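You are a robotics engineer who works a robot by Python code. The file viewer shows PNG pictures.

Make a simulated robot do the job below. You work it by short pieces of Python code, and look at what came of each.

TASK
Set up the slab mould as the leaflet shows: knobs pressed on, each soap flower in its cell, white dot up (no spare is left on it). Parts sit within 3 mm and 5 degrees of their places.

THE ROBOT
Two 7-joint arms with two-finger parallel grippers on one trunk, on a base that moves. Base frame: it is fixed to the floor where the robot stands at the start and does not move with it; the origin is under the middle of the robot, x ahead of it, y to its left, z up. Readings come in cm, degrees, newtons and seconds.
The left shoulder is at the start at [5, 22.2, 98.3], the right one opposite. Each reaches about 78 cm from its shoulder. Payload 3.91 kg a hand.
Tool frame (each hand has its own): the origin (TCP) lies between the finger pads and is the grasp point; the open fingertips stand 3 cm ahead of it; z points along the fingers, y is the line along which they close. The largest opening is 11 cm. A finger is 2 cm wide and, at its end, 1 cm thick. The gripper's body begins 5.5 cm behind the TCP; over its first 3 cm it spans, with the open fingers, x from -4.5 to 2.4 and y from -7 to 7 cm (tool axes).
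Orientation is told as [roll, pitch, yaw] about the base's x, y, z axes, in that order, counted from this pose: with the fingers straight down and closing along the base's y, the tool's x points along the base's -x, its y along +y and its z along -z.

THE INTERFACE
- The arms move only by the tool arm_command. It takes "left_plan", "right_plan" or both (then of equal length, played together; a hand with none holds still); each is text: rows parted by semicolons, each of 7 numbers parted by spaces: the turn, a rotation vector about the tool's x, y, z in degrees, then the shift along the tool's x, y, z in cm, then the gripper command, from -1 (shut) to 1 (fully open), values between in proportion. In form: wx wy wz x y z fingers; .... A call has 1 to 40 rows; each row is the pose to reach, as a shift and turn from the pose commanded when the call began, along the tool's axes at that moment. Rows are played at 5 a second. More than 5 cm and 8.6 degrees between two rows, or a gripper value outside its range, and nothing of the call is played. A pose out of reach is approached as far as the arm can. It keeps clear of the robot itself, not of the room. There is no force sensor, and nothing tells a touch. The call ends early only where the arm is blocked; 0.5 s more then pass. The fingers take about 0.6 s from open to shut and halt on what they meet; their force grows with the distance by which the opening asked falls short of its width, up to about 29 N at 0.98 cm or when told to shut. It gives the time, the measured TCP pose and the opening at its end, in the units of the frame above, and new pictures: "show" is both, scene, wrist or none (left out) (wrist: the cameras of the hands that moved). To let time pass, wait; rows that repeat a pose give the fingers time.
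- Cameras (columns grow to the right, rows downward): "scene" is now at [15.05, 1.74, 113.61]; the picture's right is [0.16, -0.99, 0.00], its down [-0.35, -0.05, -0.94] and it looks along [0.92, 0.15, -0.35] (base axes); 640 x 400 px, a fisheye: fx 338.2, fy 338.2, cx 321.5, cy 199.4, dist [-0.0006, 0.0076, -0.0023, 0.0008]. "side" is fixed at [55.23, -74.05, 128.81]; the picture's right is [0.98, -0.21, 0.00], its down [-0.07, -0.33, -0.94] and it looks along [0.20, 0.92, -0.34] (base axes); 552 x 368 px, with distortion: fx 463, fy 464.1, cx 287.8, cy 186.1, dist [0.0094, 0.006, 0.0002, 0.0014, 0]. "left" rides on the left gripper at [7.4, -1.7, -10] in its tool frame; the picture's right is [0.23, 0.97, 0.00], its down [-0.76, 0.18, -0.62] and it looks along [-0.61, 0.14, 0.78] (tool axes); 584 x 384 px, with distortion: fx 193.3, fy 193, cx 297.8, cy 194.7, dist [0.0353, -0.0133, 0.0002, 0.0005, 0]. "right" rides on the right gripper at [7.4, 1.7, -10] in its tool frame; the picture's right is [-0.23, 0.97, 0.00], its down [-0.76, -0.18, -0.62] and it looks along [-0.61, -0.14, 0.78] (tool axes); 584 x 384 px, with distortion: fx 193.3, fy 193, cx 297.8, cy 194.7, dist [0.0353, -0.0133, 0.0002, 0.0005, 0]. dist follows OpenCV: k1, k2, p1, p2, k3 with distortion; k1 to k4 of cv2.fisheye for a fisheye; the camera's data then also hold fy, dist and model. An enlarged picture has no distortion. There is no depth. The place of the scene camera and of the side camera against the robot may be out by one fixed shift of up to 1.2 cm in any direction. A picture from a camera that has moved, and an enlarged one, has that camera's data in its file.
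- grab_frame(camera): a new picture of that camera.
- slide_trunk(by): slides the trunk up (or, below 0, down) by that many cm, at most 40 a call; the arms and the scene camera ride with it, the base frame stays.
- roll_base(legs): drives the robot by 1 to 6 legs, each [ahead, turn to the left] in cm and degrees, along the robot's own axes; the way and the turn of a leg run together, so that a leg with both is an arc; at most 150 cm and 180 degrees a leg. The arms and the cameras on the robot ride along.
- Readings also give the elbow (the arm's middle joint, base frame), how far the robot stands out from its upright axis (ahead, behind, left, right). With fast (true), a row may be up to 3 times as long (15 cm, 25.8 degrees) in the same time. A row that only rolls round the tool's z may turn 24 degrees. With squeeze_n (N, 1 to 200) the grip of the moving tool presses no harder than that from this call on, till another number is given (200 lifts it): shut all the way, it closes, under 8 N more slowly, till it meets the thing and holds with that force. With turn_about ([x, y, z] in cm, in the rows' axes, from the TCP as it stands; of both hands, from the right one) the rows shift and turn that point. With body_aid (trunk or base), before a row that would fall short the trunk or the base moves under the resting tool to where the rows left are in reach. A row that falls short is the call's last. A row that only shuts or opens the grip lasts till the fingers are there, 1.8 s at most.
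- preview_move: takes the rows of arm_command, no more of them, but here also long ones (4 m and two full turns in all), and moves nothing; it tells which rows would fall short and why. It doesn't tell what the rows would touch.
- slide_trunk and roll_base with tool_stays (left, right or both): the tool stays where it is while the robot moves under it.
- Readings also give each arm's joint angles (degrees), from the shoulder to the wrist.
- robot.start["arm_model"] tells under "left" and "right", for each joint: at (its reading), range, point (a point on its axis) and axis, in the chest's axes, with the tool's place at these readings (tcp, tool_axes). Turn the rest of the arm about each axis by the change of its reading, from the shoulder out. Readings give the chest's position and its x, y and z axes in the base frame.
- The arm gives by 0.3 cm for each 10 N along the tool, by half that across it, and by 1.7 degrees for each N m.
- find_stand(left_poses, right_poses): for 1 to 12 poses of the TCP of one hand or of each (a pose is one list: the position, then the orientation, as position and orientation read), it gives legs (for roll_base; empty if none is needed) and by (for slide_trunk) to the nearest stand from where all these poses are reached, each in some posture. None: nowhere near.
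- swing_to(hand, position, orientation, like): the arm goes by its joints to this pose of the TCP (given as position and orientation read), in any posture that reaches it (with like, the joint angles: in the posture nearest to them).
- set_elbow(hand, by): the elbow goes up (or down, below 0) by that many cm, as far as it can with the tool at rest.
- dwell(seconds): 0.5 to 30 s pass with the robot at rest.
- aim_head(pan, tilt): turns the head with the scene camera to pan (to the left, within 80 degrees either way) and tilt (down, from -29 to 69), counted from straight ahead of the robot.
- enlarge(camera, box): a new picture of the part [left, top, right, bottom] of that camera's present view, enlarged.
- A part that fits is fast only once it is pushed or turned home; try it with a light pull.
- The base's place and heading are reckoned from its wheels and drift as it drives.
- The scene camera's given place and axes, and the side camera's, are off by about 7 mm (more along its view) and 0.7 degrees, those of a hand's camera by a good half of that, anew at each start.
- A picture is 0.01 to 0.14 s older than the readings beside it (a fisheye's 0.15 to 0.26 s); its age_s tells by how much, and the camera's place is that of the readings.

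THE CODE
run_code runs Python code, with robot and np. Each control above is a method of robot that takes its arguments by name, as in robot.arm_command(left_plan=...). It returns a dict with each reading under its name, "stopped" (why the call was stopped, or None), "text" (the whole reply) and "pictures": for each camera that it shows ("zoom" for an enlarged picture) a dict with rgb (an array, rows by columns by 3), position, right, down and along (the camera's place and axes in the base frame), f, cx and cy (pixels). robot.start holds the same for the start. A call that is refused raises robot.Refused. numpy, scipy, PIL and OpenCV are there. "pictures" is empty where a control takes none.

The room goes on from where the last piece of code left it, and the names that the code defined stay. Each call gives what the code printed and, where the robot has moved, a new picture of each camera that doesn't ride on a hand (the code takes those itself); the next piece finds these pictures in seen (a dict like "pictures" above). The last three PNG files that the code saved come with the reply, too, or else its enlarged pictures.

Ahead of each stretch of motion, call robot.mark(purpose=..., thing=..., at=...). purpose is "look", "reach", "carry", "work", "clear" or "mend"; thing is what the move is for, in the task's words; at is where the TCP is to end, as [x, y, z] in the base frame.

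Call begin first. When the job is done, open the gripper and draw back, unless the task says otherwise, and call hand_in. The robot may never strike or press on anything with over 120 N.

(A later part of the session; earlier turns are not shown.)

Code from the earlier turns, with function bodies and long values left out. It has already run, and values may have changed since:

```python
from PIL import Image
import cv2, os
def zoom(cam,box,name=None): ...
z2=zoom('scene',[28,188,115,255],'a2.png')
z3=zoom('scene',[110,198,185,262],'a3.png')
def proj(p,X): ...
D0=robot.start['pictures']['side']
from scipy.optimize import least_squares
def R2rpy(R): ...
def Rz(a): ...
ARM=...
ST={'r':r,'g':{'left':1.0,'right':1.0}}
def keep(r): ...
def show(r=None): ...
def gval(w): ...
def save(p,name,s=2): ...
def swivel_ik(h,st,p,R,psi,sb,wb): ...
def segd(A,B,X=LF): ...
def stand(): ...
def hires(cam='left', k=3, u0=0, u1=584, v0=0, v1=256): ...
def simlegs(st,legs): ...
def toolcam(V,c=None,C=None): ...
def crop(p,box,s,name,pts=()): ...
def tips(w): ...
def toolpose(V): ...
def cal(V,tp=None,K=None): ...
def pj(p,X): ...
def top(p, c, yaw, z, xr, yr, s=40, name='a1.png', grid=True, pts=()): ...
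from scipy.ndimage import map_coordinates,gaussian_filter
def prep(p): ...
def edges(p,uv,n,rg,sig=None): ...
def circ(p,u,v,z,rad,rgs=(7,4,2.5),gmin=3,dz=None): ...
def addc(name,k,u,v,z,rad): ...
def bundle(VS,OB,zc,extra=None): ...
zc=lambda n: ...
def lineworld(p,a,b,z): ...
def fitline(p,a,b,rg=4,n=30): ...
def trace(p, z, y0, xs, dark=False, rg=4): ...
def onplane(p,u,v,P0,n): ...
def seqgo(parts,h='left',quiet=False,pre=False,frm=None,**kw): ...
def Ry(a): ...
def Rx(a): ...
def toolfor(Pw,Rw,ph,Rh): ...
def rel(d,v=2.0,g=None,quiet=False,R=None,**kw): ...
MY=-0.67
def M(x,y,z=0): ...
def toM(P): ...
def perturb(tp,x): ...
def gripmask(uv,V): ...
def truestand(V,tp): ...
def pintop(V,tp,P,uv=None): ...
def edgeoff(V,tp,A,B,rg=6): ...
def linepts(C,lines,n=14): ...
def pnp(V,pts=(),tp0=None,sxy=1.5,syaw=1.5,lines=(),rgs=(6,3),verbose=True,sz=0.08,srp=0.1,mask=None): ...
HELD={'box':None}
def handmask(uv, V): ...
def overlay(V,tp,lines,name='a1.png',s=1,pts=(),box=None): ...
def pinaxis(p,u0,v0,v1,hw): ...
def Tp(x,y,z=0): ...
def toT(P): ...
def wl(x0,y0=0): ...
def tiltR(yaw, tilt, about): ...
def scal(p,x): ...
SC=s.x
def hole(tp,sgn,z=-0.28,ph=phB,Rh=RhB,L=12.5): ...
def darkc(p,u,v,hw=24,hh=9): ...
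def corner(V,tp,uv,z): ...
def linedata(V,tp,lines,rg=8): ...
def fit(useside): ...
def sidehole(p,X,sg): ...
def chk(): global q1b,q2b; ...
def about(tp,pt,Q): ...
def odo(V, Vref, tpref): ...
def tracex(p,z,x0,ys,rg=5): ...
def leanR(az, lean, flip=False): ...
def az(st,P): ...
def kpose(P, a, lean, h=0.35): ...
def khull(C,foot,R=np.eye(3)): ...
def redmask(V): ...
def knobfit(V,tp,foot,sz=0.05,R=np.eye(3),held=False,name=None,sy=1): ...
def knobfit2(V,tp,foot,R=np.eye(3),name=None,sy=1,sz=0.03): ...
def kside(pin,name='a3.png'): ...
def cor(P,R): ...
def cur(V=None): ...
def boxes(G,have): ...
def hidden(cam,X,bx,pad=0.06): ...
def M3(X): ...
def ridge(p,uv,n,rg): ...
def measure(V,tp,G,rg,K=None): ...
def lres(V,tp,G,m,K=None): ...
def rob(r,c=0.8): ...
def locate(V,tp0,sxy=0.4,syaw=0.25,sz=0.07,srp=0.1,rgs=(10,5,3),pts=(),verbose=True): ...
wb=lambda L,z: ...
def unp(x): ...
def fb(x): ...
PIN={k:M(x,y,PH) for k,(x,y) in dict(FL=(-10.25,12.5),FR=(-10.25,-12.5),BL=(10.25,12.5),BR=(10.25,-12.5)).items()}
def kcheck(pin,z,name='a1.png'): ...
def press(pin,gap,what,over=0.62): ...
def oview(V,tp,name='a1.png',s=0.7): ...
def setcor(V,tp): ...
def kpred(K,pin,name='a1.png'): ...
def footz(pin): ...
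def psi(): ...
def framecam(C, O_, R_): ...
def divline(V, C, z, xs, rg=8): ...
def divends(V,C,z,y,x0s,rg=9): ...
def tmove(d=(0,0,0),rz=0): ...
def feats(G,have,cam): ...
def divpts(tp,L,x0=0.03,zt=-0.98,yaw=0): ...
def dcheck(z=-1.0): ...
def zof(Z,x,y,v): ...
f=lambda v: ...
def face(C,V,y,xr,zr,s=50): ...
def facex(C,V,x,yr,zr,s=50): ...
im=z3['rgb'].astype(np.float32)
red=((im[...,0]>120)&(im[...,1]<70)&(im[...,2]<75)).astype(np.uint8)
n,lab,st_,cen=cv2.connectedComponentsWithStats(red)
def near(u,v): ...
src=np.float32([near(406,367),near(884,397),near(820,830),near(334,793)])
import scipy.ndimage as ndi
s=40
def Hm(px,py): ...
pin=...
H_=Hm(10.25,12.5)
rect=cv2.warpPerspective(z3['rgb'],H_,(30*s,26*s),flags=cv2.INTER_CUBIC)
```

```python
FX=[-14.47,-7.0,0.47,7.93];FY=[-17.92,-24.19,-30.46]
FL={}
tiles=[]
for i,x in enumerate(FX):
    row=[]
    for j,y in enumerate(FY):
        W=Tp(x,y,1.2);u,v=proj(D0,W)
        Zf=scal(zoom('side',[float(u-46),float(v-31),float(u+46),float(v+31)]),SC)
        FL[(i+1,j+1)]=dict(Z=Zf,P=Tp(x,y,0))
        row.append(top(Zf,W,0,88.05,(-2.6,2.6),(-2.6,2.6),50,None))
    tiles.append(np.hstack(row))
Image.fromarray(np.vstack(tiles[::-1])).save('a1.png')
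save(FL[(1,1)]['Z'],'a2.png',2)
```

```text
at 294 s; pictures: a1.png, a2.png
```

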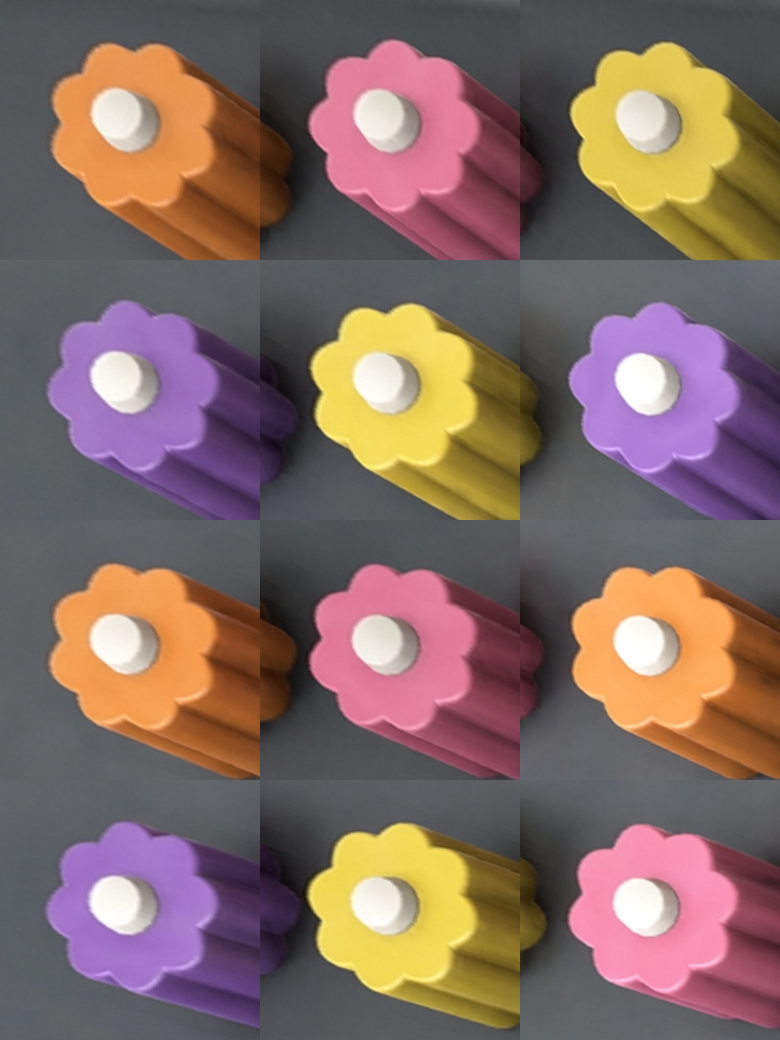

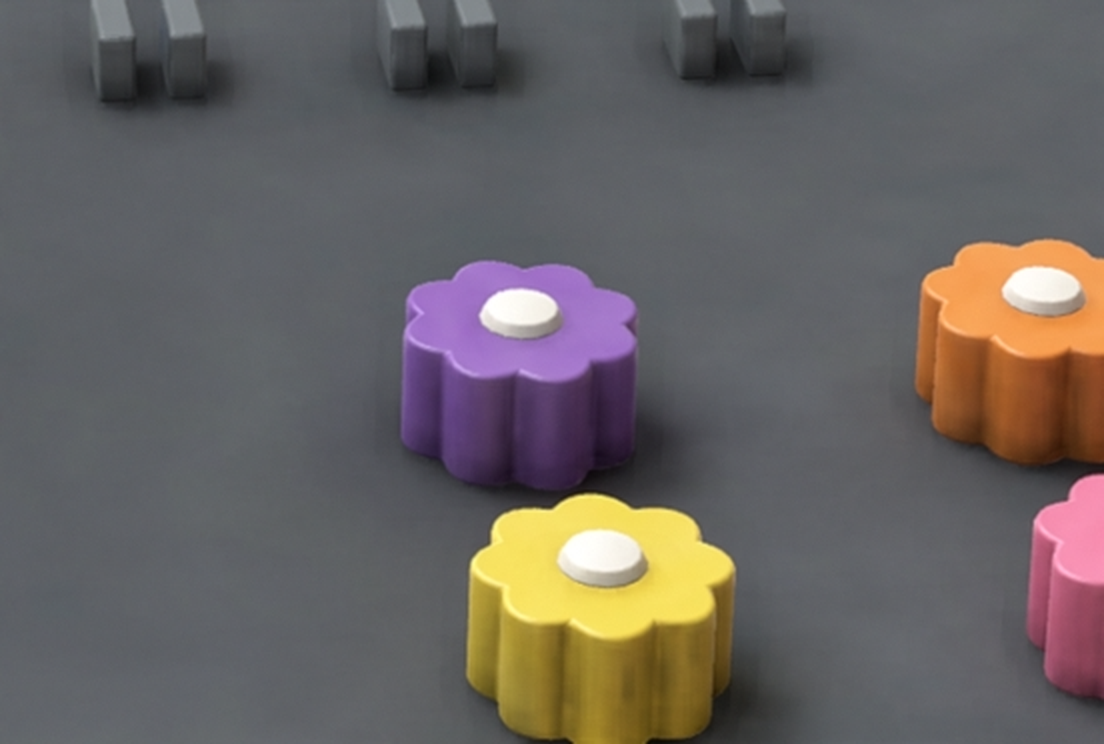

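```python
FS=dict(rc=1.10,rp=0.60)
def floutline(x,z,rc=None,rp=None,da=0):
    # x: centre x,y and the azimuth of a notch
    rc=rc or FS['rc'];rp=rp or FS['rp']
    k=np.radians(x[2]+22.5+45*np.arange(8))[:,None];b=k+np.radians(np.array([-50,-33,-16,0,16,33,50.])+da)[None]
    return np.stack([x[0]+rc*np.cos(k)+rp*np.cos(b),x[1]+rc*np.sin(k)+rp*np.sin(b),0*b+z],-1).reshape(-1,3),b.ravel()
def flfit(C,c0,z,ph0=None,mask=None,free=False,srch=0.5,step=0.05):
    # C: camera in a frame whose z is the flower's axis (up); returns x,y,notch azimuth
    sm=prep(C);sc=np.linalg.norm(pj(C,np.r_[c0[:2],z]+0.1*C['right'])-pj(C,np.r_[c0[:2],z]))*10
    if 'gm' not in C: C['gm']=np.sqrt(sum(ndi.gaussian_gradient_magnitude(sm[c],1.0)**2 for c in range(3)))
    gm=np.minimum(C['gm'],12);best=(-1,None)
    X0,b0=floutline([c0[0],c0[1],0 if ph0 is None else ph0],z)
    dd=np.arange(-srch,srch+1e-6,step);D=np.array([(a,b,0) for a in dd for b in dd])
    for ph in (np.arange(0,45,3.) if ph0 is None else ph0+np.arange(-9,10,3.)):
        X,b=floutline([c0[0],c0[1],ph],z);ok=np.ones(len(X),bool) if mask is None else mask(X,b)
        uv=pj(C,X[ok][None]+D[:,None]);v=map_coordinates(gm,[uv[...,1],uv[...,0]],order=1).mean(1)
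        if v.max()>best[0]: best=(v.max(),np.r_[np.array(c0[:2])+D[v.argmax(),:2],ph])
    x=np.r_[best[1],FS['rc'],FS['rp']]
    for rg in (max(0.12*sc,3),max(0.07*sc,2.5)):
        X,b=floutline(x,z,x[3],x[4]);uv=pj(C,X);t=pj(C,floutline(x,z,x[3],x[4],0.1)[0])-uv;t/=np.linalg.norm(t,axis=1)[:,None];n=np.c_[t[:,1],-t[:,0]]
        d,g=edges(C,uv,n,rg,rg*0.6);w=(g>2)*1.0
        if mask is not None: w=w*mask(X,b)
        E=uv+d[:,None]*n
        s_=least_squares(lambda y:np.r_[w*((pj(C,floutline(y,z,y[3],y[4])[0])-E)*n).sum(1),(0.1 if free else 300)*(y[3:]-[FS['rc'],FS['rp']])],x,loss='cauchy',f_scale=0.02*sc);x=s_.x
    x[2]=(x[2]+22.5)%45-22.5
    return x,float(np.median(np.abs(s_.fun[:-2][w>0]))/sc),int(w.sum())
for k,f_ in FL.items():
    x,e,n=flfit(f_['Z'],f_['P'],88.05,free=True);f_['x']=x
    print(k,x.round(2),round(e,3),n,'T',toT(np.r_[x[:2],88])[:2].round(2))
```

```text
(1, 1) [ 77.19  -7.76 -17.62   1.17   0.53] 0.007 56 T [-14.4  -17.94]
(1, 2) [ 76.47 -14.    11.37   1.17   0.54] 0.006 56 T [-14.41 -24.22]
(1, 3) [ 75.74 -20.24 -11.6    1.2    0.5 ] 0.006 56 T [-14.43 -30.51]
(2, 1) [84.62 -8.63 -5.54  1.18  0.52] 0.009 56 T [ -6.93 -17.96]
(2, 2) [ 83.89 -14.86  -6.56   1.19   0.51] 0.007 56 T [ -6.94 -24.23]
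(2, 3) [ 83.17 -21.1    0.27   1.17   0.53] 0.006 56 T [ -6.95 -30.51]
(3, 1) [ 92.05  -9.48 -16.56   1.19   0.52] 0.009 56 T [  0.56 -17.96]
(3, 2) [ 91.32 -15.73   5.35   1.18   0.53] 0.008 56 T [  0.54 -24.25]
(3, 3) [ 90.6  -21.96  16.28   1.19   0.52] 0.008 56 T [  0.53 -30.53]
(4, 1) [ 99.48 -10.33  -0.63   1.18   0.53] 0.008 56 T [  8.03 -17.97]
(4, 2) [ 98.76 -16.59  22.45   1.2    0.52] 0.008 56 T [  8.03 -24.26]
(4, 3) [ 98.03 -22.82  10.37   1.18   0.53] 0.008 56 T [  8.01 -30.54]
at 294 s; pictures: none, as the robot has not moved
```

```python
FS.update(rc=1.18,rp=0.525)
FH=1.83;ZT=86.22
def fgrasp(base,az,lam,ht=None,fw=0.1):
    # tool pose for a flower whose bottom centre is at base
    R=leanR(az,lam);ht=0.27+np.sin(np.radians(lam)) if ht is None else ht
    d=R[:,2];a=np.array([np.cos(np.radians(az)),np.sin(np.radians(az)),0])
    tip=np.array(base,float)+[0,0,ht]+a*(fw+(1.15-ht)*np.tan(np.radians(lam)))
    return tip-3*d,R
def reach(st,P,R,psi_=10):
    o=swivel_ik('left',st,P,R,psi_,1,1)
    if o is None: return 99,0,0
    q,S,E,W=o;rg=ARM['left']['rng']
    return np.linalg.norm(W-S),min(segd(S,E),segd(E,W),segd(W,P)),np.minimum(q-rg[:,0],rg[:,1]-q).min()
JOBS=[('pink',(1,3),(1,1)),('yellow',(1,2),(1,0)),('purple',(1,1),(1,-1)),('orange',(2,1),(0,1)),('purple',(3,1),(0,0)),('pink',(2,2),(0,-1)),('yellow',(3,2),(-1,1)),('pink',(4,2),(-1,0)),('orange',(2,3),(-1,-1))]
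def jobeval(st,k,c,lam):
    x=FL[k]['x'];out=[]
    for az in x[2]+45*np.arange(-2,2):
        out.append((reach(st,*fgrasp([x[0],x[1],ZT],az,lam)),az))
    r1,az=min(out,key=lambda o:o[0][0])
    r2=reach(st,*fgrasp(M(6.37*c[0],7.87*c[1],0),MY,lam))
    return r1,az,r2
for yb in (33,32,31,30,29,18,16,14,12):
    st=(18.33+(38.4-yb)*0.045,yb,-87.2,118.0);print('base y',yb)
    for col,k,c in (JOBS[:6] if yb>25 else JOBS[6:]):
        print('  ',col,k,c,' | '.join('%d: %.1f(az%.0f) %.1f c%.1f'%(lam,r[0][0],r[1],r[2][0],r[2][1]) for lam in (5,10,15,18,20) for r in [jobeval(st,k,c,lam)]))
```

```text
base y 33
   pink (1, 3) (1, 1) 5: 99.0(az-102) 99.0 c0.0 | 10: 57.6(az-57) 58.1 c4.9 | 15: 55.8(az-57) 56.6 c7.6 | 18: 54.8(az-57) 55.6 c8.4 | 20: 54.1(az-57) 55.0 c8.6
   yellow (1, 2) (1, 0) 5: 55.0(az-34) 56.9 c7.8 | 10: 53.3(az-34) 55.2 c9.9 | 15: 51.6(az-34) 53.6 c10.7 | 18: 50.7(az-34) 52.6 c10.9 | 20: 50.1(az-34) 52.0 c10.9
   purple (1, 1) (1, -1) 5: 50.9(az-63) 55.1 c10.3 | 10: 49.2(az-63) 53.3 c11.7 | 15: 47.6(az-63) 51.6 c12.0 | 18: 46.6(az-63) 50.6 c12.0 | 20: 46.0(az-63) 49.9 c11.9
   orange (2, 1) (0, 1) 5: 56.7(az-51) 54.1 c9.5 | 10: 55.0(az-51) 52.5 c9.8 | 15: 53.3(az-51) 51.0 c9.5 | 18: 52.3(az-51) 50.1 c9.1 | 20: 51.6(az-51) 49.5 c8.9
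   purple (3, 1) (0, 0) 5: 99.0(az-107) 51.0 c11.4 | 10: 99.0(az-107) 49.3 c11.2 | 15: 99.0(az-107) 47.6 c10.7 | 18: 99.0(az-107) 46.7 c10.2 | 20: 58.2(az-17) 46.1 c9.8
   pink (2, 2) (0, -1) 5: 99.0(az-97) 48.9 c12.4 | 10: 58.6(az-52) 47.1 c12.0 | 15: 56.9(az-52) 45.4 c11.3 | 18: 55.9(az-52) 44.4 c10.8 | 20: 55.2(az-52) 43.8 c10.4
base y 32
   pink (1, 3) (1, 1) 5: 58.5(az-57) 99.0 c0.0 | 10: 56.7(az-57) 58.5 c3.4 | 15: 55.0(az-57) 56.9 c7.1 | 18: 54.0(az-57) 56.0 c7.9 | 20: 53.3(az-57) 55.4 c8.2
   yellow (1, 2) (1, 0) 5: 54.2(az-34) 57.2 c7.4 | 10: 52.5(az-34) 55.5 c9.6 | 15: 50.8(az-34) 53.8 c10.5 | 18: 49.9(az-34) 52.9 c10.7 | 20: 49.2(az-34) 52.2 c10.7
   purple (1, 1) (1, -1) 5: 50.2(az-63) 55.2 c10.2 | 10: 48.5(az-63) 53.5 c11.6 | 15: 46.9(az-63) 51.7 c11.9 | 18: 45.9(az-63) 50.7 c11.9 | 20: 45.3(az-63) 50.1 c11.8
   orange (2, 1) (0, 1) 5: 56.1(az-51) 54.5 c9.2 | 10: 54.3(az-51) 53.0 c9.5 | 15: 52.6(az-51) 51.4 c9.3 | 18: 51.6(az-51) 50.6 c8.9 | 20: 51.0(az-51) 50.0 c8.7
   purple (3, 1) (0, 0) 5: 99.0(az-107) 51.3 c11.3 | 10: 99.0(az-107) 49.6 c11.1 | 15: 99.0(az-107) 48.0 c10.5 | 18: 58.2(az-17) 47.0 c10.1 | 20: 57.6(az-17) 46.4 c9.7
   pink (2, 2) (0, -1) 5: 99.0(az-97) 49.1 c12.3 | 10: 57.9(az-52) 47.3 c11.9 | 15: 56.2(az-52) 45.6 c11.2 | 18: 55.2(az-52) 44.6 c10.7 | 20: 54.5(az-52) 44.0 c10.3
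base y 31
   pink (1, 3) (1, 1) 5: 57.7(az-57) 99.0 c0.0 | 10: 55.9(az-57) 99.0 c0.0 | 15: 54.2(az-57) 57.4 c6.4 | 18: 53.2(az-57) 56.5 c7.3 | 20: 52.5(az-57) 55.9 c7.7
   yellow (1, 2) (1, 0) 5: 53.4(az-34) 57.5 c6.9 | 10: 51.7(az-34) 55.8 c9.3 | 15: 50.0(az-34) 54.1 c10.2 | 18: 49.1(az-34) 53.2 c10.4 | 20: 48.5(az-34) 52.5 c10.5
   purple (1, 1) (1, -1) 5: 49.4(az-63) 55.4 c10.1 | 10: 47.8(az-63) 53.6 c11.5 | 15: 46.2(az-63) 51.9 c11.8 | 18: 45.2(az-63) 50.9 c11.8 | 20: 44.6(az-63) 50.2 c11.7
   orange (2, 1) (0, 1) 5: 55.4(az-51) 55.0 c8.9 | 10: 53.7(az-51) 53.4 c9.2 | 15: 52.0(az-51) 51.9 c9.1 | 18: 51.0(az-51) 51.0 c8.7 | 20: 50.3(az-51) 50.5 c8.5
   purple (3, 1) (0, 0) 5: 99.0(az-107) 51.6 c11.1 | 10: 99.0(az-107) 49.9 c10.9 | 15: 58.5(az-17) 48.3 c10.4 | 18: 57.5(az-17) 47.4 c9.9 | 20: 56.9(az-17) 46.8 c9.6
   pink (2, 2) (0, -1) 5: 99.0(az-97) 49.2 c12.2 | 10: 57.2(az-52) 47.5 c11.8 | 15: 55.5(az-52) 45.8 c11.1 | 18: 54.4(az-52) 44.8 c10.6 | 20: 53.8(az-52) 44.2 c10.2
base y 30
   pink (1, 3) (1, 1) 5: 56.9(az-57) 99.0 c0.0 | 10: 55.1(az-57) 99.0 c0.0 | 15: 53.3(az-57) 57.8 c5.4 | 18: 52.3(az-57) 56.9 c6.8 | 20: 51.7(az-57) 56.3 c7.2
   yellow (1, 2) (1, 0) 5: 52.6(az-34) 57.8 c6.2 | 10: 50.9(az-34) 56.1 c8.9 | 15: 49.2(az-34) 54.4 c10.0 | 18: 48.3(az-34) 53.5 c10.2 | 20: 47.7(az-34) 52.9 c10.2
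   purple (1, 1) (1, -1) 5: 48.7(az-63) 55.5 c9.9 | 10: 47.1(az-63) 53.8 c11.3 | 15: 45.5(az-63) 52.1 c11.7 | 18: 44.6(az-63) 51.1 c11.7 | 20: 44.0(az-63) 50.4 c11.7
   orange (2, 1) (0, 1) 5: 54.8(az-51) 55.4 c8.4 | 10: 53.0(az-51) 53.9 c8.9 | 15: 51.3(az-51) 52.4 c8.8 | 18: 50.3(az-51) 51.5 c8.6 | 20: 49.7(az-51) 51.0 c8.3
   purple (3, 1) (0, 0) 5: 99.0(az-107) 51.9 c10.9 | 10: 99.0(az-107) 50.2 c10.8 | 15: 57.8(az-17) 48.6 c10.3 | 18: 56.9(az-17) 47.7 c9.8 | 20: 56.3(az-17) 47.1 c9.5
   pink (2, 2) (0, -1) 5: 58.2(az-52) 49.4 c12.1 | 10: 56.5(az-52) 47.7 c11.7 | 15: 54.7(az-52) 46.0 c11.0 | 18: 53.7(az-52) 45.0 c10.5 | 20: 53.1(az-52) 44.4 c10.1
base y 29
   pink (1, 3) (1, 1) 5: 56.1(az-57) 99.0 c0.0 | 10: 54.3(az-57) 99.0 c0.0 | 15: 52.5(az-57) 58.2 c4.2 | 18: 51.5(az-57) 57.3 c6.0 | 20: 50.9(az-57) 56.8 c6.7
   yellow (1, 2) (1, 0) 5: 51.8(az-34) 58.1 c5.4 | 10: 50.1(az-34) 56.4 c8.5 | 15: 48.5(az-34) 54.8 c9.7 | 18: 47.5(az-34) 53.8 c9.9 | 20: 46.9(az-34) 53.2 c10.0
   purple (1, 1) (1, -1) 5: 48.1(az-63) 55.7 c9.7 | 10: 46.4(az-63) 53.9 c11.1 | 15: 44.8(az-63) 52.2 c11.6 | 18: 43.9(az-63) 51.2 c11.6 | 20: 43.3(az-63) 50.6 c11.6
   orange (2, 1) (0, 1) 5: 54.1(az-51) 55.9 c8.0 | 10: 52.4(az-51) 54.3 c8.6 | 15: 50.7(az-51) 52.9 c8.6 | 18: 49.7(az-51) 52.0 c8.4 | 20: 49.1(az-51) 51.5 c8.1
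   purple (3, 1) (0, 0) 5: 99.0(az-107) 52.2 c10.7 | 10: 99.0(az-107) 50.6 c10.6 | 15: 57.2(az-17) 49.0 c10.1 | 18: 56.3(az-17) 48.1 c9.7 | 20: 55.7(az-17) 47.5 c9.3
   pink (2, 2) (0, -1) 5: 57.5(az-52) 49.6 c12.0 | 10: 55.8(az-52) 47.9 c11.6 | 15: 54.0(az-52) 46.2 c10.9 | 18: 53.0(az-52) 45.2 c10.4 | 20: 52.4(az-52) 44.6 c10.0
base y 18
   yellow (3, 2) (-1, 1) 5: 57.0(az-40) 57.1 c4.5 | 10: 55.2(az-40) 55.9 c4.9 | 15: 53.5(az-40) 54.7 c4.7 | 18: 52.5(az-40) 54.0 c4.2 | 20: 51.8(az-40) 53.6 c3.9
   pink (4, 2) (-1, 0) 5: 99.0(az-68) 52.0 c7.8 | 10: 99.0(az-68) 50.6 c7.1 | 15: 99.0(az-68) 49.2 c6.3 | 18: 99.0(az-68) 48.5 c5.6 | 20: 58.6(az-23) 48.0 c5.1
   orange (2, 3) (-1, -1) 5: 53.5(az-45) 47.5 c9.0 | 10: 51.7(az-45) 46.0 c8.1 | 15: 50.0(az-45) 44.5 c7.0 | 18: 49.0(az-45) 43.7 c6.2 | 20: 48.3(az-45) 43.2 c5.7
base y 16
   yellow (3, 2) (-1, 1) 5: 55.9(az-40) 58.5 c2.1 | 10: 54.2(az-40) 57.2 c3.7 | 15: 52.5(az-40) 56.1 c3.8 | 18: 51.5(az-40) 55.4 c3.6 | 20: 50.8(az-40) 55.0 c3.3
   pink (4, 2) (-1, 0) 5: 99.0(az-68) 53.1 c7.3 | 10: 99.0(az-68) 51.8 c6.8 | 15: 99.0(az-68) 50.5 c5.9 | 18: 58.2(az-23) 49.8 c5.3 | 20: 57.6(az-23) 49.3 c4.9
   orange (2, 3) (-1, -1) 5: 52.2(az-45) 48.5 c8.8 | 10: 50.4(az-45) 47.0 c7.9 | 15: 48.7(az-45) 45.6 c6.8 | 18: 47.7(az-45) 44.7 c6.1 | 20: 47.1(az-45) 44.2 c5.6
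base y 14
   yellow (3, 2) (-1, 1) 5: 54.9(az-40) 99.0 c0.0 | 10: 53.2(az-40) 58.7 c0.8 | 15: 51.5(az-40) 57.5 c2.6 | 18: 50.5(az-40) 56.9 c2.7 | 20: 49.9(az-40) 56.5 c2.5
   pink (4, 2) (-1, 0) 5: 99.0(az-68) 54.3 c6.7 | 10: 99.0(az-68) 53.0 c6.3 | 15: 58.3(az-23) 51.8 c5.6 | 18: 57.3(az-23) 51.1 c5.0 | 20: 56.6(az-23) 50.6 c4.5
   orange (2, 3) (-1, -1) 5: 50.9(az-45) 49.5 c8.5 | 10: 49.2(az-45) 48.0 c7.6 | 15: 47.4(az-45) 46.6 c6.6 | 18: 46.5(az-45) 45.9 c5.8 | 20: 45.8(az-45) 45.3 c5.3
base y 12
   yellow (3, 2) (-1, 1) 5: 54.0(az-40) 99.0 c0.0 | 10: 52.2(az-40) 99.0 c0.0 | 15: 50.6(az-40) 99.0 c0.0 | 18: 49.6(az-40) 58.4 c0.9 | 20: 49.0(az-40) 58.0 c1.1
   pink (4, 2) (-1, 0) 5: 99.0(az-68) 55.6 c5.9 | 10: 99.0(az-68) 54.3 c5.8 | 15: 57.4(az-23) 53.1 c5.1 | 18: 56.4(az-23) 52.4 c4.7 | 20: 55.7(az-23) 52.0 c4.2
   orange (2, 3) (-1, -1) 5: 49.7(az-45) 50.6 c8.1 | 10: 47.9(az-45) 49.1 c7.4 | 15: 46.3(az-45) 47.8 c6.3 | 18: 45.3(az-45) 47.0 c5.6 | 20: 44.6(az-45) 46.5 c5.1
at 294 s; pictures: none, as the robot has not moved
```

```python
def stat(yb,zc=118.): return (min(18.33+(38.4-yb)*0.045,19.9-0.04*yb),yb,-87.2,zc)
def cellev(st,c,lam):
    P,R=fgrasp(M(6.37*c[0],7.87*c[1],0),MY,lam);r=[reach(st,P,R,ps) for ps in (5,30)]
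    return r[0][0],min(r[0][1],r[1][1])
def pickev(st,k,lam):
    x=FL[k]['x'];return min((reach(st,*fgrasp([x[0],x[1],ZT],az,lam))[0],az) for az in x[2]+45*np.arange(-2,2))
lams=(0,5,8,10,12,14,16,18,20)
for zc in (118.,121.):
  for yb in (33,31,29,27,25,20,16,14):
    st=stat(yb,zc);print('z',zc,'y',yb)
    print('   pick min lean:',' '.join('%d%d:%s'%(*k,next((l for l in lams if pickev(st,k,l)[0]<=57.2),'-')) for k in [(1,1),(1,2),(1,3),(2,1),(2,2),(2,3),(3,1),(3,2),(4,1),(4,2)]))
    o=[]
    for c in [(a,b) for a in (1,0,-1) for b in (1,0,-1)]:
        ok=[l for l in lams for d,cl in [cellev(st,c,l)] if d<=57.2 and cl>=7.5];o.append('%s%s:%s'%('FMB'[c[0]+1],'RML'[c[1]+1],'%d-%d'%(ok[0],ok[-1]) if ok else '-'))
    print('   cells:',' '.join(o))
```

```text
z 118.0 y 33
   pick min lean: 11:0 12:0 13:12 21:5 22:16 23:- 31:- 32:- 41:- 42:-
   cells: BL:- BM:8-20 BR:5-20 ML:5-18 MM:0-20 MR:0-20 FL:0-5 FM:0-10 FR:0-12
z 118.0 y 31
   pick min lean: 11:0 12:0 13:8 21:0 22:10 23:- 31:20 32:- 41:- 42:-
   cells: BL:- BM:8-20 BR:5-20 ML:8-14 MM:0-20 MR:0-20 FL:0-0 FM:0-8 FR:0-12
z 118.0 y 29
   pick min lean: 11:0 12:0 13:5 21:0 22:8 23:18 31:16 32:- 41:- 42:-
   cells: BL:- BM:12-20 BR:5-20 ML:- MM:0-20 MR:0-20 FL:- FM:0-8 FR:0-10
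z 118.0 y 27
   pick min lean: 11:0 12:0 13:0 21:0 22:5 23:14 31:12 32:20 41:- 42:-
   cells: BL:- BM:16-20 BR:5-20 ML:- MM:0-18 MR:0-20 FL:- FM:0-5 FR:0-10
z 118.0 y 25
   pick min lean: 11:0 12:0 13:0 21:0 22:0 23:10 31:10 32:16 41:- 42:-
   cells: BL:- BM:- BR:5-20 ML:- MM:0-16 MR:0-20 FL:- FM:0-0 FR:0-8
z 118.0 y 20
   pick min lean: 11:0 12:0 13:0 21:0 22:0 23:0 31:5 32:8 41:- 42:-
   cells: BL:- BM:- BR:12-20 ML:- MM:- MR:0-18 FL:- FM:- FR:0-5
z 118.0 y 16
   pick min lean: 11:0 12:0 13:0 21:0 22:0 23:0 31:0 32:5 41:18 42:-
   cells: BL:- BM:- BR:- ML:- MM:- MR:5-14 FL:- FM:- FR:0-0
z 118.0 y 14
   pick min lean: 11:0 12:0 13:0 21:0 22:0 23:0 31:0 32:0 41:16 42:20
   cells: BL:- BM:- BR:- ML:- MM:- MR:- FL:- FM:- FR:-
z 121.0 y 33
   pick min lean: 11:0 12:0 13:14 21:8 22:16 23:- 31:- 32:- 41:- 42:-
   cells: BL:18-20 BM:8-20 BR:5-20 ML:0-20 MM:0-20 MR:0-20 FL:0-8 FM:0-12 FR:0-14
z 121.0 y 31
   pick min lean: 11:0 12:0 13:10 21:5 22:12 23:- 31:- 32:- 41:- 42:-
   cells: BL:- BM:8-20 BR:5-20 ML:5-18 MM:0-20 MR:0-20 FL:0-5 FM:0-10 FR:0-14
z 121.0 y 29
   pick min lean: 11:0 12:0 13:5 21:0 22:8 23:20 31:18 32:- 41:- 42:-
   cells: BL:- BM:10-20 BR:5-20 ML:8-16 MM:0-20 MR:0-20 FL:0-0 FM:0-10 FR:0-12
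z 121.0 y 27
   pick min lean: 11:0 12:0 13:0 21:0 22:5 23:16 31:14 32:- 41:- 42:-
   cells: BL:- BM:12-20 BR:5-20 ML:- MM:0-20 MR:0-20 FL:- FM:0-8 FR:0-12
z 121.0 y 25
   pick min lean: 11:0 12:0 13:0 21:0 22:0 23:12 31:10 32:18 41:- 42:-
   cells: BL:- BM:16-20 BR:5-20 ML:- MM:0-20 MR:0-20 FL:- FM:0-5 FR:0-10
z 121.0 y 20
   pick min lean: 11:0 12:0 13:0 21:0 22:0 23:5 31:5 32:10 41:- 42:-
   cells: BL:- BM:- BR:10-20 ML:- MM:10-12 MR:0-20 FL:- FM:0-0 FR:0-8
z 121.0 y 16
   pick min lean: 11:0 12:0 13:0 21:0 22:0 23:0 31:0 32:5 41:20 42:-
   cells: BL:- BM:- BR:18-20 ML:- MM:- MR:0-18 FL:- FM:- FR:0-5
z 121.0 y 14
   pick min lean: 11:0 12:0 13:0 21:0 22:0 23:0 31:0 32:5 41:18 42:-
   cells: BL:- BM:- BR:- ML:- MM:- MR:5-16 FL:- FM:- FR:0-0
at 294 s; pictures: none, as the robot has not moved
```

```python
def drive(legs):
    b0=np.array(stand());r=keep(robot.roll_base(legs=legs));b1=np.array(stand());Q=Rz(b1[2]-b0[2]);P,R=ST['cmd']
    ST['cmd']=(np.r_[b1[:2],0]+Q@(P-np.r_[b0[:2],0]),Q@R);show(r);return r
def flmask(C,V):
    def m(X,b):
        uv=pj(C,X);hb=HELD['box'];HELD['box']=None;o=~(handmask(uv,V)|gripmask(uv,V));HELD['box']=hb;return o
    return m
def fllook(P0,z,ph0=None,srch=0.6,name='a1.png',V=None,tp=None):
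    if V is None:
        V=hires(u0=195,u1=390);V['open']=ST['r']['left_opening'];V['have']=''
    tp=tp or cur(V);C=cal(V,tp)
    x,e,n=flfit(C,P0,z,ph0,flmask(C,V),srch=srch)
    if name:
        X,b=floutline(x,z);uv=pj(C,X[flmask(C,V)(X,b)]);c=pj(C,np.r_[x[:2],z]).astype(int)
        crop(V,(max(c[0]-200,0),max(c[1]-170,0),min(c[0]+200,V['rgb'].shape[1]),min(c[1]+200,V['rgb'].shape[0])),2,name,uv)
    return x,e,n,tp,V
x=FL[(4,2)]['x'];LAM=20;AZ=x[2]-45
Pg,Rg=fgrasp([x[0],x[1],ZT],AZ,LAM);print(Pg,R2rpy(Rg))
robot.mark(purpose='reach',thing='pink soap flower',at=Pg.round(1).tolist())
drive([[25,-0.8]])
print(psi(),reach(stand(),Pg,Rg))
```

```text
[ 98.083 -16.308  89.651] [  0.     20.    157.449]
t 306.2 stop stopped in leg 1: the robot was blocked; the commanded pose is now the measured one | L [91.57, 17.37, 97.93] [-0.2, 0.1, 179.0] open 1.94 
  q [37.4, 125.8, -97.6, 69.9, -37.3, 58.9, 12.6] elbow [66.44, 22.06, 130.37] base [19.21, 14.89, -87.3] chest z 118.11
(32, np.float64(16.7)) (np.float64(57.18156890612734), np.float64(27.217783363362255), np.float64(-11.039682488324914))
at 306 s; pictures: scene, side
```

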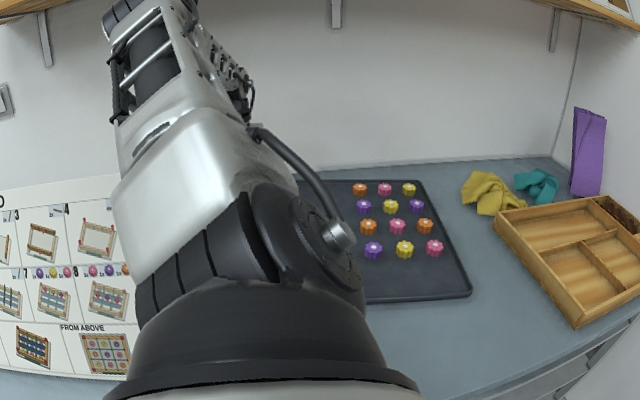

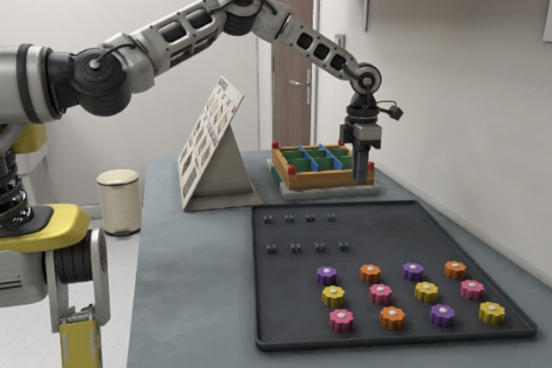

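```python
print(ST['r']['text'])
zoom('side',[0,150,330,368],'a1.png')
r=robot.grab_frame(camera='right');save(r['pictures']['right'],'a2.png',1.5)
```

```text
clock: 306.2
left_position: [91.57, 17.37, 97.93]
left_orientation: [-0.2, 0.1, 179.0]
left_opening: 1.94
left_joint angles: [37.4, 125.8, -97.6, 69.9, -37.3, 58.9, 12.6]
left_elbow: [66.44, 22.06, 130.37]
right_position: [9.41, -24.09, 131.91]
right_orientation: [0.0, 0.2, -87.4]
right_opening: 10.98
right_joint angles: [133.7, 24.9, -89.2, 77.1, -52.9, 115.7, -118.6]
right_elbow: [-13.05, -11.35, 137.17]
trunk travel left (down, up): [-42.2, 6.0]
robot x, y, heading: [19.21, 14.89, -87.3]
stands out: [43.4, 29.3, 82.5, 39.2]
chest position: [19.09, 15.19, 118.11]
chest axes: [[0.0452, -0.999, -0.0004], [0.999, 0.0452, 0.0], [0.0, -0.0004, 1.0]]
head pan, tilt: [79.0, 33.0]
stopped in leg 1: the robot was blocked; the commanded pose is now the measured one
at 306 s; pictures: a1.png, a2.png
```

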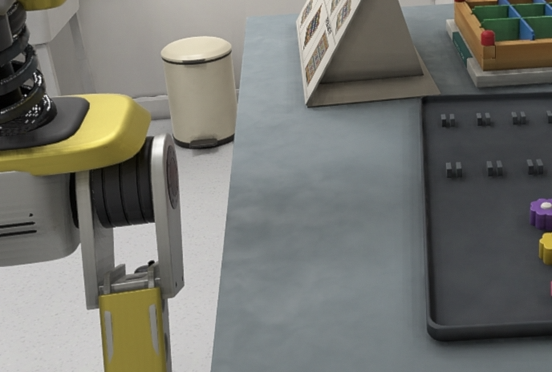

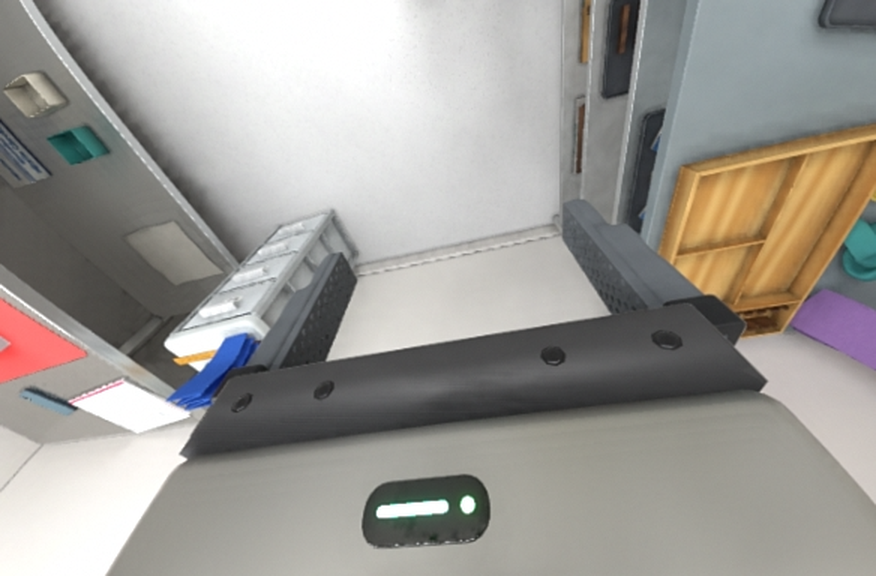

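```python
ST['cmd']=cur()
print(ST['cmd'][0],ARM['left']['rng'].round(0).tolist())
st=(19.25,14.45,-87.16,118.1)
for ps in (-40,-20,0,20,40):
    o=swivel_ik('left',st,Pg,Rg,ps,1,1);print(ps,o[0].round(0))
Ph=Pg+[0,0,3.6]
wps=[(np.array([95.5,0,97.5]),leanR(-14,12),gval(4.0)),(Ph+[-0.3,1.5,1.0],Rg,gval(4.8)),(Ph,Rg,gval(4.8))]
print(seqgo([('m',wps,4.0),('m',[(Pg,Rg,None)],1.5)],frm=ST['cmd'],pre=True))
```

```text
[91.631 17.104 97.93 ] [[-66.0, 170.0], [-23.0, 147.0], [-147.0, 147.0], [2.0, 144.0], [-164.0, 164.0], [-115.0, 115.0], [-172.0, 172.0]]
-40 [-86. 130. -43.  36.  48.  46. -12.]
-20 [-80. 125. -28.  36.  24.  42.  -5.]
0 [-76. 119. -12.  36.  -2.  41.   4.]
20 [-75. 113.   6.  36. -27.  43.  13.]
40 [-81. 108.  30.  36. -51.  47.  20.]
every row is in reach
at 306 s; pictures: scene, side
```

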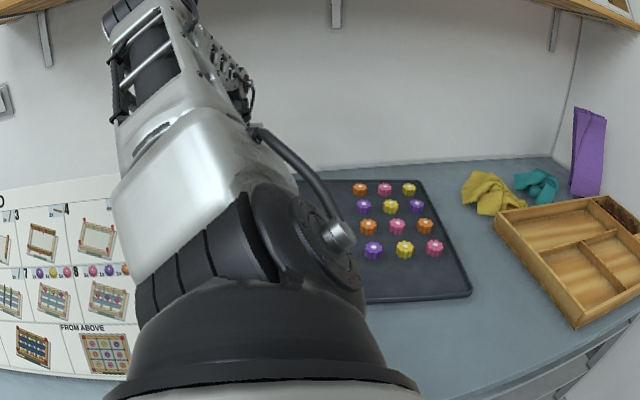

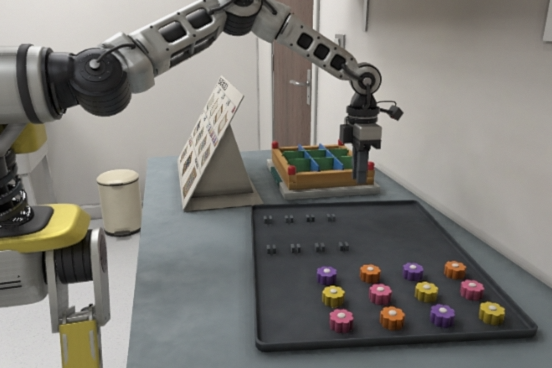

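```python
rg=ARM['left']['rng']
def feas(st,P,R,sb=1,wb=1,mg=2):
    out=[]
    for ps in range(-180,180,5):
        o=swivel_ik('left',st,P,R,ps,sb,wb)
        if o is None: return None
        q=o[0]
        if np.minimum(q-rg[:,0],rg[:,1]-q).min()>mg: out.append(ps)
    return out
def rng(l):
    if l is None: return 'far'
    if not l: return '-'
    a=np.array(l);br=np.where(np.diff(a)>5)[0];s_=np.r_[a[0],a[br+1]];e=np.r_[a[br],a[-1]];return ','.join('%d..%d'%z for z in zip(s_,e))
for zc in (118.1,116,114,112,110):
    st=(19.25,14.45,-87.16,zc)
    print(zc,'hover',rng(feas(st,Ph,Rg)),'| other',rng(feas(st,Ph,Rg,0)),' grasp',rng(feas(st,Pg,Rg)),'| other',rng(feas(st,Pg,Rg,0)))
st=(19.25,14.45,-87.16,118.1)
for f_ in np.linspace(0,1,6):
    P=ST['cmd'][0]*(1-f_)+Ph*f_;R=leanR(-22.5*f_,20*f_);print(round(f_,1),rng(feas(st,P,R)),'|',rng(feas(st,P,R,0)))
for dz in (2,4,8,12):
    print(dz,seqgo([('m',wps,4.0),('m',[(Pg+Rz(-60)@[dz/4,0,0],Rg,None)],1.5)],frm=ST['cmd'],pre=True))
```

```text
118.1 hover 10..40 | other -160..-20,55..155  grasp - | other -160..-30,45..155
116 hover -10..55 | other -160..-15,65..155  grasp - | other -160..-25,50..155
114 hover -20..65 | other -160..-10,70..155  grasp 0..45 | other -160..-20,60..155
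112 hover -25..75 | other -160..-5,70..155  grasp -10..60 | other -160..-15,65..155
110 hover -35..80 | other -160..-5,75..155  grasp -20..70 | other -160..-10,70..155
0.0 -65..135 | -135..-20,120..135
0.2 -55..145 | -140..-10,115..145
0.4 -50..150 | -160..0,105..160
0.6 -40..135 | -160..15,100..160
0.8 -30..85 | -160..10,85..155
1.0 10..40 | -160..-20,55..155
2 every row is in reach
4 every row is in reach
8 every row is in reach
12 left hand would fall short: row 16, 17 (row 16: the arm is stretched; short by 0.8 cm and 0.0 degrees; the last pose is in reach with the trunk moved by -5.0 cm; with body_aid the robot looks for a place from which the rows are in reach)
at 306 s; pictures: scene, side
```

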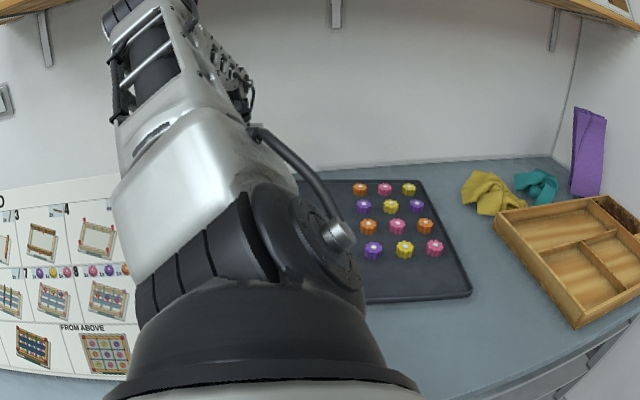

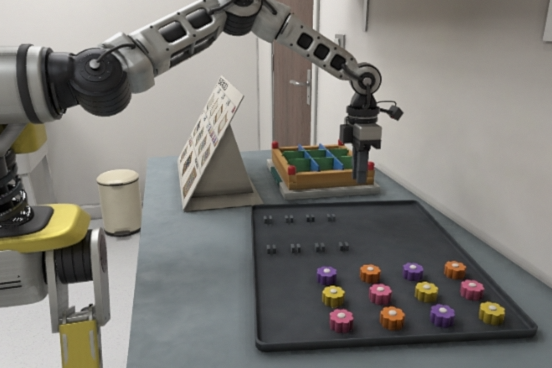

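```python
def feas2(st,P,R,sb,cmin=None,pss=range(-90,91,10)):
    out=[]
    for ps in pss:
        o=swivel_ik('left',st,P,R,ps,sb,1)
        if o is None: return []
        q,S,E,W=o
        if np.linalg.norm(W-S)>57.3: return []
        if np.minimum(q-rg[:,0],rg[:,1]-q).min()>2 and (cmin is None or min(segd(S,E),segd(E,W),segd(W,P))>=cmin): out.append(ps)
    return out
KS=[(1,1),(1,2),(1,3),(2,1),(2,2),(2,3),(3,1),(3,2),(4,1),(4,2)]
def pickok(st,k,lam,sb):
    x=FL[k]['x'];az=pickev(st,k,lam)[1];return feas2(st,*fgrasp([x[0],x[1],ZT],az,lam),sb)
lams=(0,5,10,15,20)
for sb in (1,):
 for zc in (118.,115.,112.):
  for yb in (33,30,27,24,20,17,14):
    st=stat(yb,zc);print('sb',sb,'z',zc,'y',yb,end=' ')
    print('pick:',' '.join('%d%d:%s'%(*k,l) for k in KS for l in [next((l for l in lams if len(pickok(st,k,l,sb))>=2),None)] if l is not None),end='  || ')
    o=[]
    for c in [(a,b) for a in (1,0,-1) for b in (1,0,-1)]:
        ok=[l for l in lams if len(feas2(st,*fgrasp(M(6.37*c[0],7.87*c[1],0),MY,l),sb,7.5))>=3]
        if ok: o.append('%s%s:%s'%('FMB'[c[0]+1],'RML'[c[1]+1],'%d-%d'%(ok[0],ok[-1])))
    print(' '.join(o))
```

```text
sb 1 z 118.0 y 33 pick: 11:0 12:20 21:15  || BM:10-20 BR:0-20 ML:5-20 MM:0-20 MR:0-20 FL:0-15 FM:0-15 FR:0-15
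sb 1 z 118.0 y 30 pick: 11:0 12:10 21:10  || BM:10-20 BR:5-20 MM:0-20 MR:0-20 FL:5-5 FM:0-15 FR:0-15
sb 1 z 118.0 y 27 pick: 11:0 12:0 13:15 21:5 22:15  || BM:15-20 BR:5-20 MM:0-20 MR:0-20 FM:0-15 FR:0-15
sb 1 z 118.0 y 24 pick: 11:0 12:0 13:5 21:0 22:10 31:15  || BR:10-20 MM:5-20 MR:0-20 FM:0-15 FR:0-15
sb 1 z 118.0 y 20 pick: 11:0 12:0 13:0 21:0 22:0 23:10 31:5 32:15  || BR:15-20 MR:0-20 FR:0-15
sb 1 z 118.0 y 17 pick: 11:0 12:0 13:0 21:0 22:0 23:5 31:0 32:10  || BR:15-20 MR:0-20 FR:0-15
sb 1 z 118.0 y 14 pick: 11:0 12:0 13:0 21:0 22:0 23:0 31:0 32:5 41:20  || BR:15-20 MR:0-10 FR:0-10
sb 1 z 115.0 y 33 pick: 11:0 12:10 21:10  || BM:10-20 BR:5-20 ML:5-20 MM:0-20 MR:0-20 FL:0-15 FM:0-15 FR:0-15
sb 1 z 115.0 y 30 pick: 11:0 12:0 13:15 21:5 22:15  || BM:10-20 BR:5-20 MM:0-20 MR:0-20 FL:0-5 FM:0-15 FR:0-15
sb 1 z 115.0 y 27 pick: 11:0 12:0 13:10 21:0 22:10 31:15  || BM:15-20 BR:5-20 MM:0-20 MR:0-20 FM:0-15 FR:0-15
sb 1 z 115.0 y 24 pick: 11:0 12:0 13:0 21:0 22:5 23:15 31:10 32:20  || BR:10-20 MM:5-20 MR:0-20 FM:0-15 FR:0-15
sb 1 z 115.0 y 20 pick: 11:0 12:0 13:0 21:0 22:0 23:5 31:5 32:10  || BR:15-20 MR:0-20 FR:0-15
sb 1 z 115.0 y 17 pick: 11:0 12:0 13:0 21:0 22:0 23:0 31:0 32:5 41:20  || BR:10-20 MR:0-20 FR:0-15
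sb 1 z 115.0 y 14 pick: 11:0 12:0 13:0 21:0 22:0 23:0 31:0 32:0 41:15 42:20  || BR:15-20 MR:0-20 FR:0-10
sb 1 z 112.0 y 33 pick: 11:0 12:5 13:20 21:10 22:20  || BM:10-20 BR:5-20 ML:5-20 MM:0-20 MR:0-20 FL:0-10 FM:0-10 FR:0-10
sb 1 z 112.0 y 30 pick: 11:0 12:0 13:10 21:0 22:15 31:20  || BM:15-20 BR:10-20 MM:0-20 MR:0-20 FL:5-5 FM:0-10 FR:0-10
sb 1 z 112.0 y 27 pick: 11:0 12:0 13:5 21:0 22:5 23:20 31:15  || BM:20-20 BR:10-20 MM:0-20 MR:0-20 FM:0-10 FR:0-10
sb 1 z 112.0 y 24 pick: 11:0 12:0 13:0 21:0 22:0 23:10 31:10 32:15  || BR:10-20 MM:5-20 MR:0-20 FM:0-10 FR:0-10
sb 1 z 112.0 y 20 pick: 11:0 12:0 13:0 21:0 22:0 23:5 31:0 32:10 41:20  || BR:15-20 MR:0-20 FR:0-10
sb 1 z 112.0 y 17 pick: 11:0 12:0 13:0 21:0 22:0 23:0 31:0 32:5 41:20  || BR:10-20 MR:5-20 FR:0-10
sb 1 z 112.0 y 14 pick: 11:0 12:0 13:0 21:0 22:0 23:0 31:0 32:0 41:15 42:20  || BR:15-15 MR:15-15 FR:0-10
at 306 s; pictures: none, as the robot has not moved
```

```python
def jobtab(yb,zc,k,c,lams):
    st=stat(yb if np.isscalar(yb) else yb[0],zc);st2=stat(yb if np.isscalar(yb) else yb[1],zc);o=[]
    for l in lams:
        a=pickok(st,k,l,1);P,R=fgrasp(M(6.37*c[0],7.87*c[1],0),MY,l);b=feas2(st2,P,R,1,7.5)
        if a and b: o.append('%d:[%d..%d|%d..%d c%.1f D%.1f,%.1f]'%(l,a[0],a[-1],b[0],b[-1],max(reach(st2,P,R,ps)[1] for ps in b),pickev(st,k,l)[0],reach(st2,P,R)[0]))
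    print('  ',yb,k,c,' '.join(o))
for zc in (114.,):
    print('z',zc)
    for y1 in (34,35,36):
        jobtab((14.45,y1),zc,(4,2),(1,1),(18,20))
        jobtab(y1,zc,(1,2),(1,0),(10,14,17,20));jobtab(y1,zc,(1,1),(1,-1),(5,10,14));jobtab(y1,zc,(2,1),(0,1),(10,14,17,20))
    for y2 in (23,24,25):
        jobtab(y2,zc,(3,1),(0,0),(10,14,17));jobtab(y2,zc,(2,2),(0,-1),(5,10,14));jobtab(y2,zc,(2,3),(-1,-1),(8,10,12,14));jobtab(y2,zc,(1,3),(-1,0),(0,5,10));jobtab((y2,37),zc,(3,2),(-1,1),(12,15,18))
```

```text
z 114.0
   (14.45, 34) (4, 2) (1, 1) 20:[0..40|-10..10 c8.5 D56.3,54.2]
   34 (1, 2) (1, 0) 10:[10..30|-30..30 c9.2 D53.5,54.6] 14:[10..40|-40..30 c10.0 D52.1,53.2] 17:[10..50|-40..30 c10.3 D51.2,52.2] 20:[20..50|-40..30 c10.4 D50.2,51.2]
   34 (1, 1) (1, -1) 5:[0..60|-30..30 c9.0 D51.0,54.6] 10:[0..60|-50..40 c10.7 D49.3,52.8] 14:[0..70|-60..40 c11.1 D47.9,51.4]
   34 (2, 1) (0, 1) 10:[10..30|-40..20 c9.7 D55.1,51.7] 14:[-10..50|-50..20 c9.7 D53.7,50.4] 17:[-10..50|-50..20 c9.5 D52.6,49.5] 20:[-10..60|-50..10 c9.2 D51.6,48.5]
   (14.45, 35) (4, 2) (1, 1) 20:[0..40|-20..10 c8.8 D56.3,53.8]
   35 (1, 2) (1, 0) 14:[10..30|-40..30 c10.2 D53.0,52.9] 17:[10..40|-40..30 c10.4 D52.0,51.9] 20:[20..40|-40..30 c10.5 D51.0,50.9]
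   35 (1, 1) (1, -1) 5:[0..50|-30..30 c9.0 D51.8,54.5] 10:[0..60|-40..40 c10.8 D50.0,52.7] 14:[0..60|-60..40 c11.1 D48.7,51.3]
   35 (2, 1) (0, 1) 14:[0..40|-50..20 c9.9 D54.4,50.0] 17:[-10..50|-50..20 c9.7 D53.3,49.0] 20:[-10..50|-50..10 c9.4 D52.3,48.1]
   (14.45, 36) (4, 2) (1, 1) 20:[0..40|-30..20 c9.1 D56.3,53.4]
   36 (1, 2) (1, 0) 17:[20..30|-40..30 c10.6 D52.8,51.7] 20:[20..40|-40..30 c10.7 D51.9,50.7]
   36 (1, 1) (1, -1) 5:[0..50|-30..30 c9.1 D52.5,54.5] 10:[0..60|-40..40 c10.8 D50.8,52.6] 14:[0..60|-50..40 c11.2 D49.4,51.2]
   36 (2, 1) (0, 1) 17:[0..40|-50..20 c9.8 D54.0,48.6] 20:[-10..50|-50..20 c9.5 D53.0,47.7]
   23 (3, 1) (0, 0) 10:[-10..60|-10..20 c9.0 D54.9,52.7] 14:[-20..60|-10..10 c9.0 D53.5,51.4] 17:[-20..70|-10..10 c8.8 D52.5,50.5]
   23 (2, 2) (0, -1) 5:[-20..60|-70..30 c10.7 D53.0,50.8] 10:[-10..70|-70..30 c10.6 D51.2,49.1] 14:[-10..70|-70..30 c10.3 D49.8,47.8]
   23 (2, 3) (-1, -1) 10:[10..30|-70..10 c8.8 D54.7,43.3] 12:[0..40|-70..0 c8.4 D53.9,42.7] 14:[-10..50|-70..-10 c8.0 D53.2,42.1]
   23 (1, 3) (-1, 0) 0:[10..50|-10..20 c9.2 D52.5,50.4] 5:[10..60|-60..10 c9.0 D50.8,48.8] 10:[10..60|-30..0 c8.5 D49.0,47.3]
   (23, 37) (3, 2) (-1, 1) 15:[10..30|-50..-10 c8.1 D55.8,43.2]
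   24 (3, 1) (0, 0) 10:[0..50|-10..20 c9.3 D55.5,52.2] 14:[-10..60|-20..20 c9.4 D54.1,51.0] 17:[-20..60|-20..10 c9.2 D53.1,50.1]
   24 (2, 2) (0, -1) 5:[-10..50|-70..30 c10.8 D53.6,50.5] 10:[-10..60|-70..30 c10.7 D51.8,48.8] 14:[-10..70|-70..30 c10.4 D50.4,47.4]
   24 (2, 3) (-1, -1) 12:[10..20|-70..0 c8.4 D54.7,42.3] 14:[0..40|-50..-10 c8.0 D53.9,41.7]
   24 (1, 3) (-1, 0) 0:[10..40|-60..20 c9.5 D53.3,49.9] 5:[10..50|-60..10 c9.2 D51.5,48.3] 10:[10..60|-50..0 c8.6 D49.7,46.8]
   (24, 37) (3, 2) (-1, 1) 
   25 (3, 1) (0, 0) 10:[10..40|-20..20 c9.6 D56.0,51.8] 14:[-10..50|-60..20 c9.6 D54.7,50.5] 17:[-20..60|-50..20 c9.4 D53.6,49.6]
   25 (2, 2) (0, -1) 5:[0..50|-70..40 c10.9 D54.3,50.2] 10:[-10..60|-60..30 c10.8 D52.5,48.5] 14:[-10..60|-60..30 c10.5 D51.1,47.1]
   25 (2, 3) (-1, -1) 
   25 (1, 3) (-1, 0) 0:[10..20|-60..20 c9.7 D54.1,49.4] 5:[10..40|-60..10 c9.3 D52.3,47.9] 10:[10..50|-50..0 c8.7 D50.5,46.3]
   (25, 37) (3, 2) (-1, 1)
at 306 s; pictures: none, as the robot has not moved
```

```python
def slide(by):
    z0=stand()[3];r=keep(robot.slide_trunk(by=by));P,R=ST['cmd'];ST['cmd']=(P+[0,0,stand()[3]-z0],R);show(r)
slide(-4.1)
Ph=Pg+[0,0,3.3]
wps=[(np.array([95.3,0,95.0]),leanR(-14,12),gval(4.0)),(Ph+[-0.6,2.5,0.9],Rg,gval(4.8)),(Ph,Rg,gval(4.8))]
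pr=seqgo([('m',wps,4.0)],frm=ST['cmd'],pre=True);print(pr)
if 'every' in pr:
    seqgo([('m',wps,4.0)],frm=ST['cmd']);print(psi())
    x,e,n,tp,V=fllook(np.r_[FL[(4,2)]['x'][:2],0],88.05,FL[(4,2)]['x'][2],srch=1.0)
    print(x.round(2),e,n,'expected',FL[(4,2)]['x'][:3].round(2),'tool',tp[0].round(2),'cmd',ST['cmd'][0].round(2))
```

```text
t 307.3 stop None | L [91.48, 17.57, 93.81] [-0.2, 0.1, 179.0] open 1.94 
  q [37.2, 125.8, -97.6, 69.9, -37.1, 58.8, 12.5] elbow [66.67, 22.03, 126.23] base [19.21, 14.92, -87.3] chest z 113.81
every row is in reach
t 310.6 stop None | L [97.86, -16.08, 93.11] [-0.2, 19.9, 157.4] open 4.85 
  q [-52.9, 106.0, 16.2, 41.3, -62.7, 55.6, 24.1] elbow [70.41, 4.2, 117.61] base [19.21, 14.92, -87.3] chest z 113.8
(51, np.float64(23.3))
[ 98.72 -17.28  22.36   1.18   0.53] 0.004455226702691655 55 expected [ 98.76 -16.59  22.45] tool [ 98.03 -16.27  93.08] cmd [ 98.08 -16.31  92.95]
at 311 s; pictures: scene, side, a1.png
```

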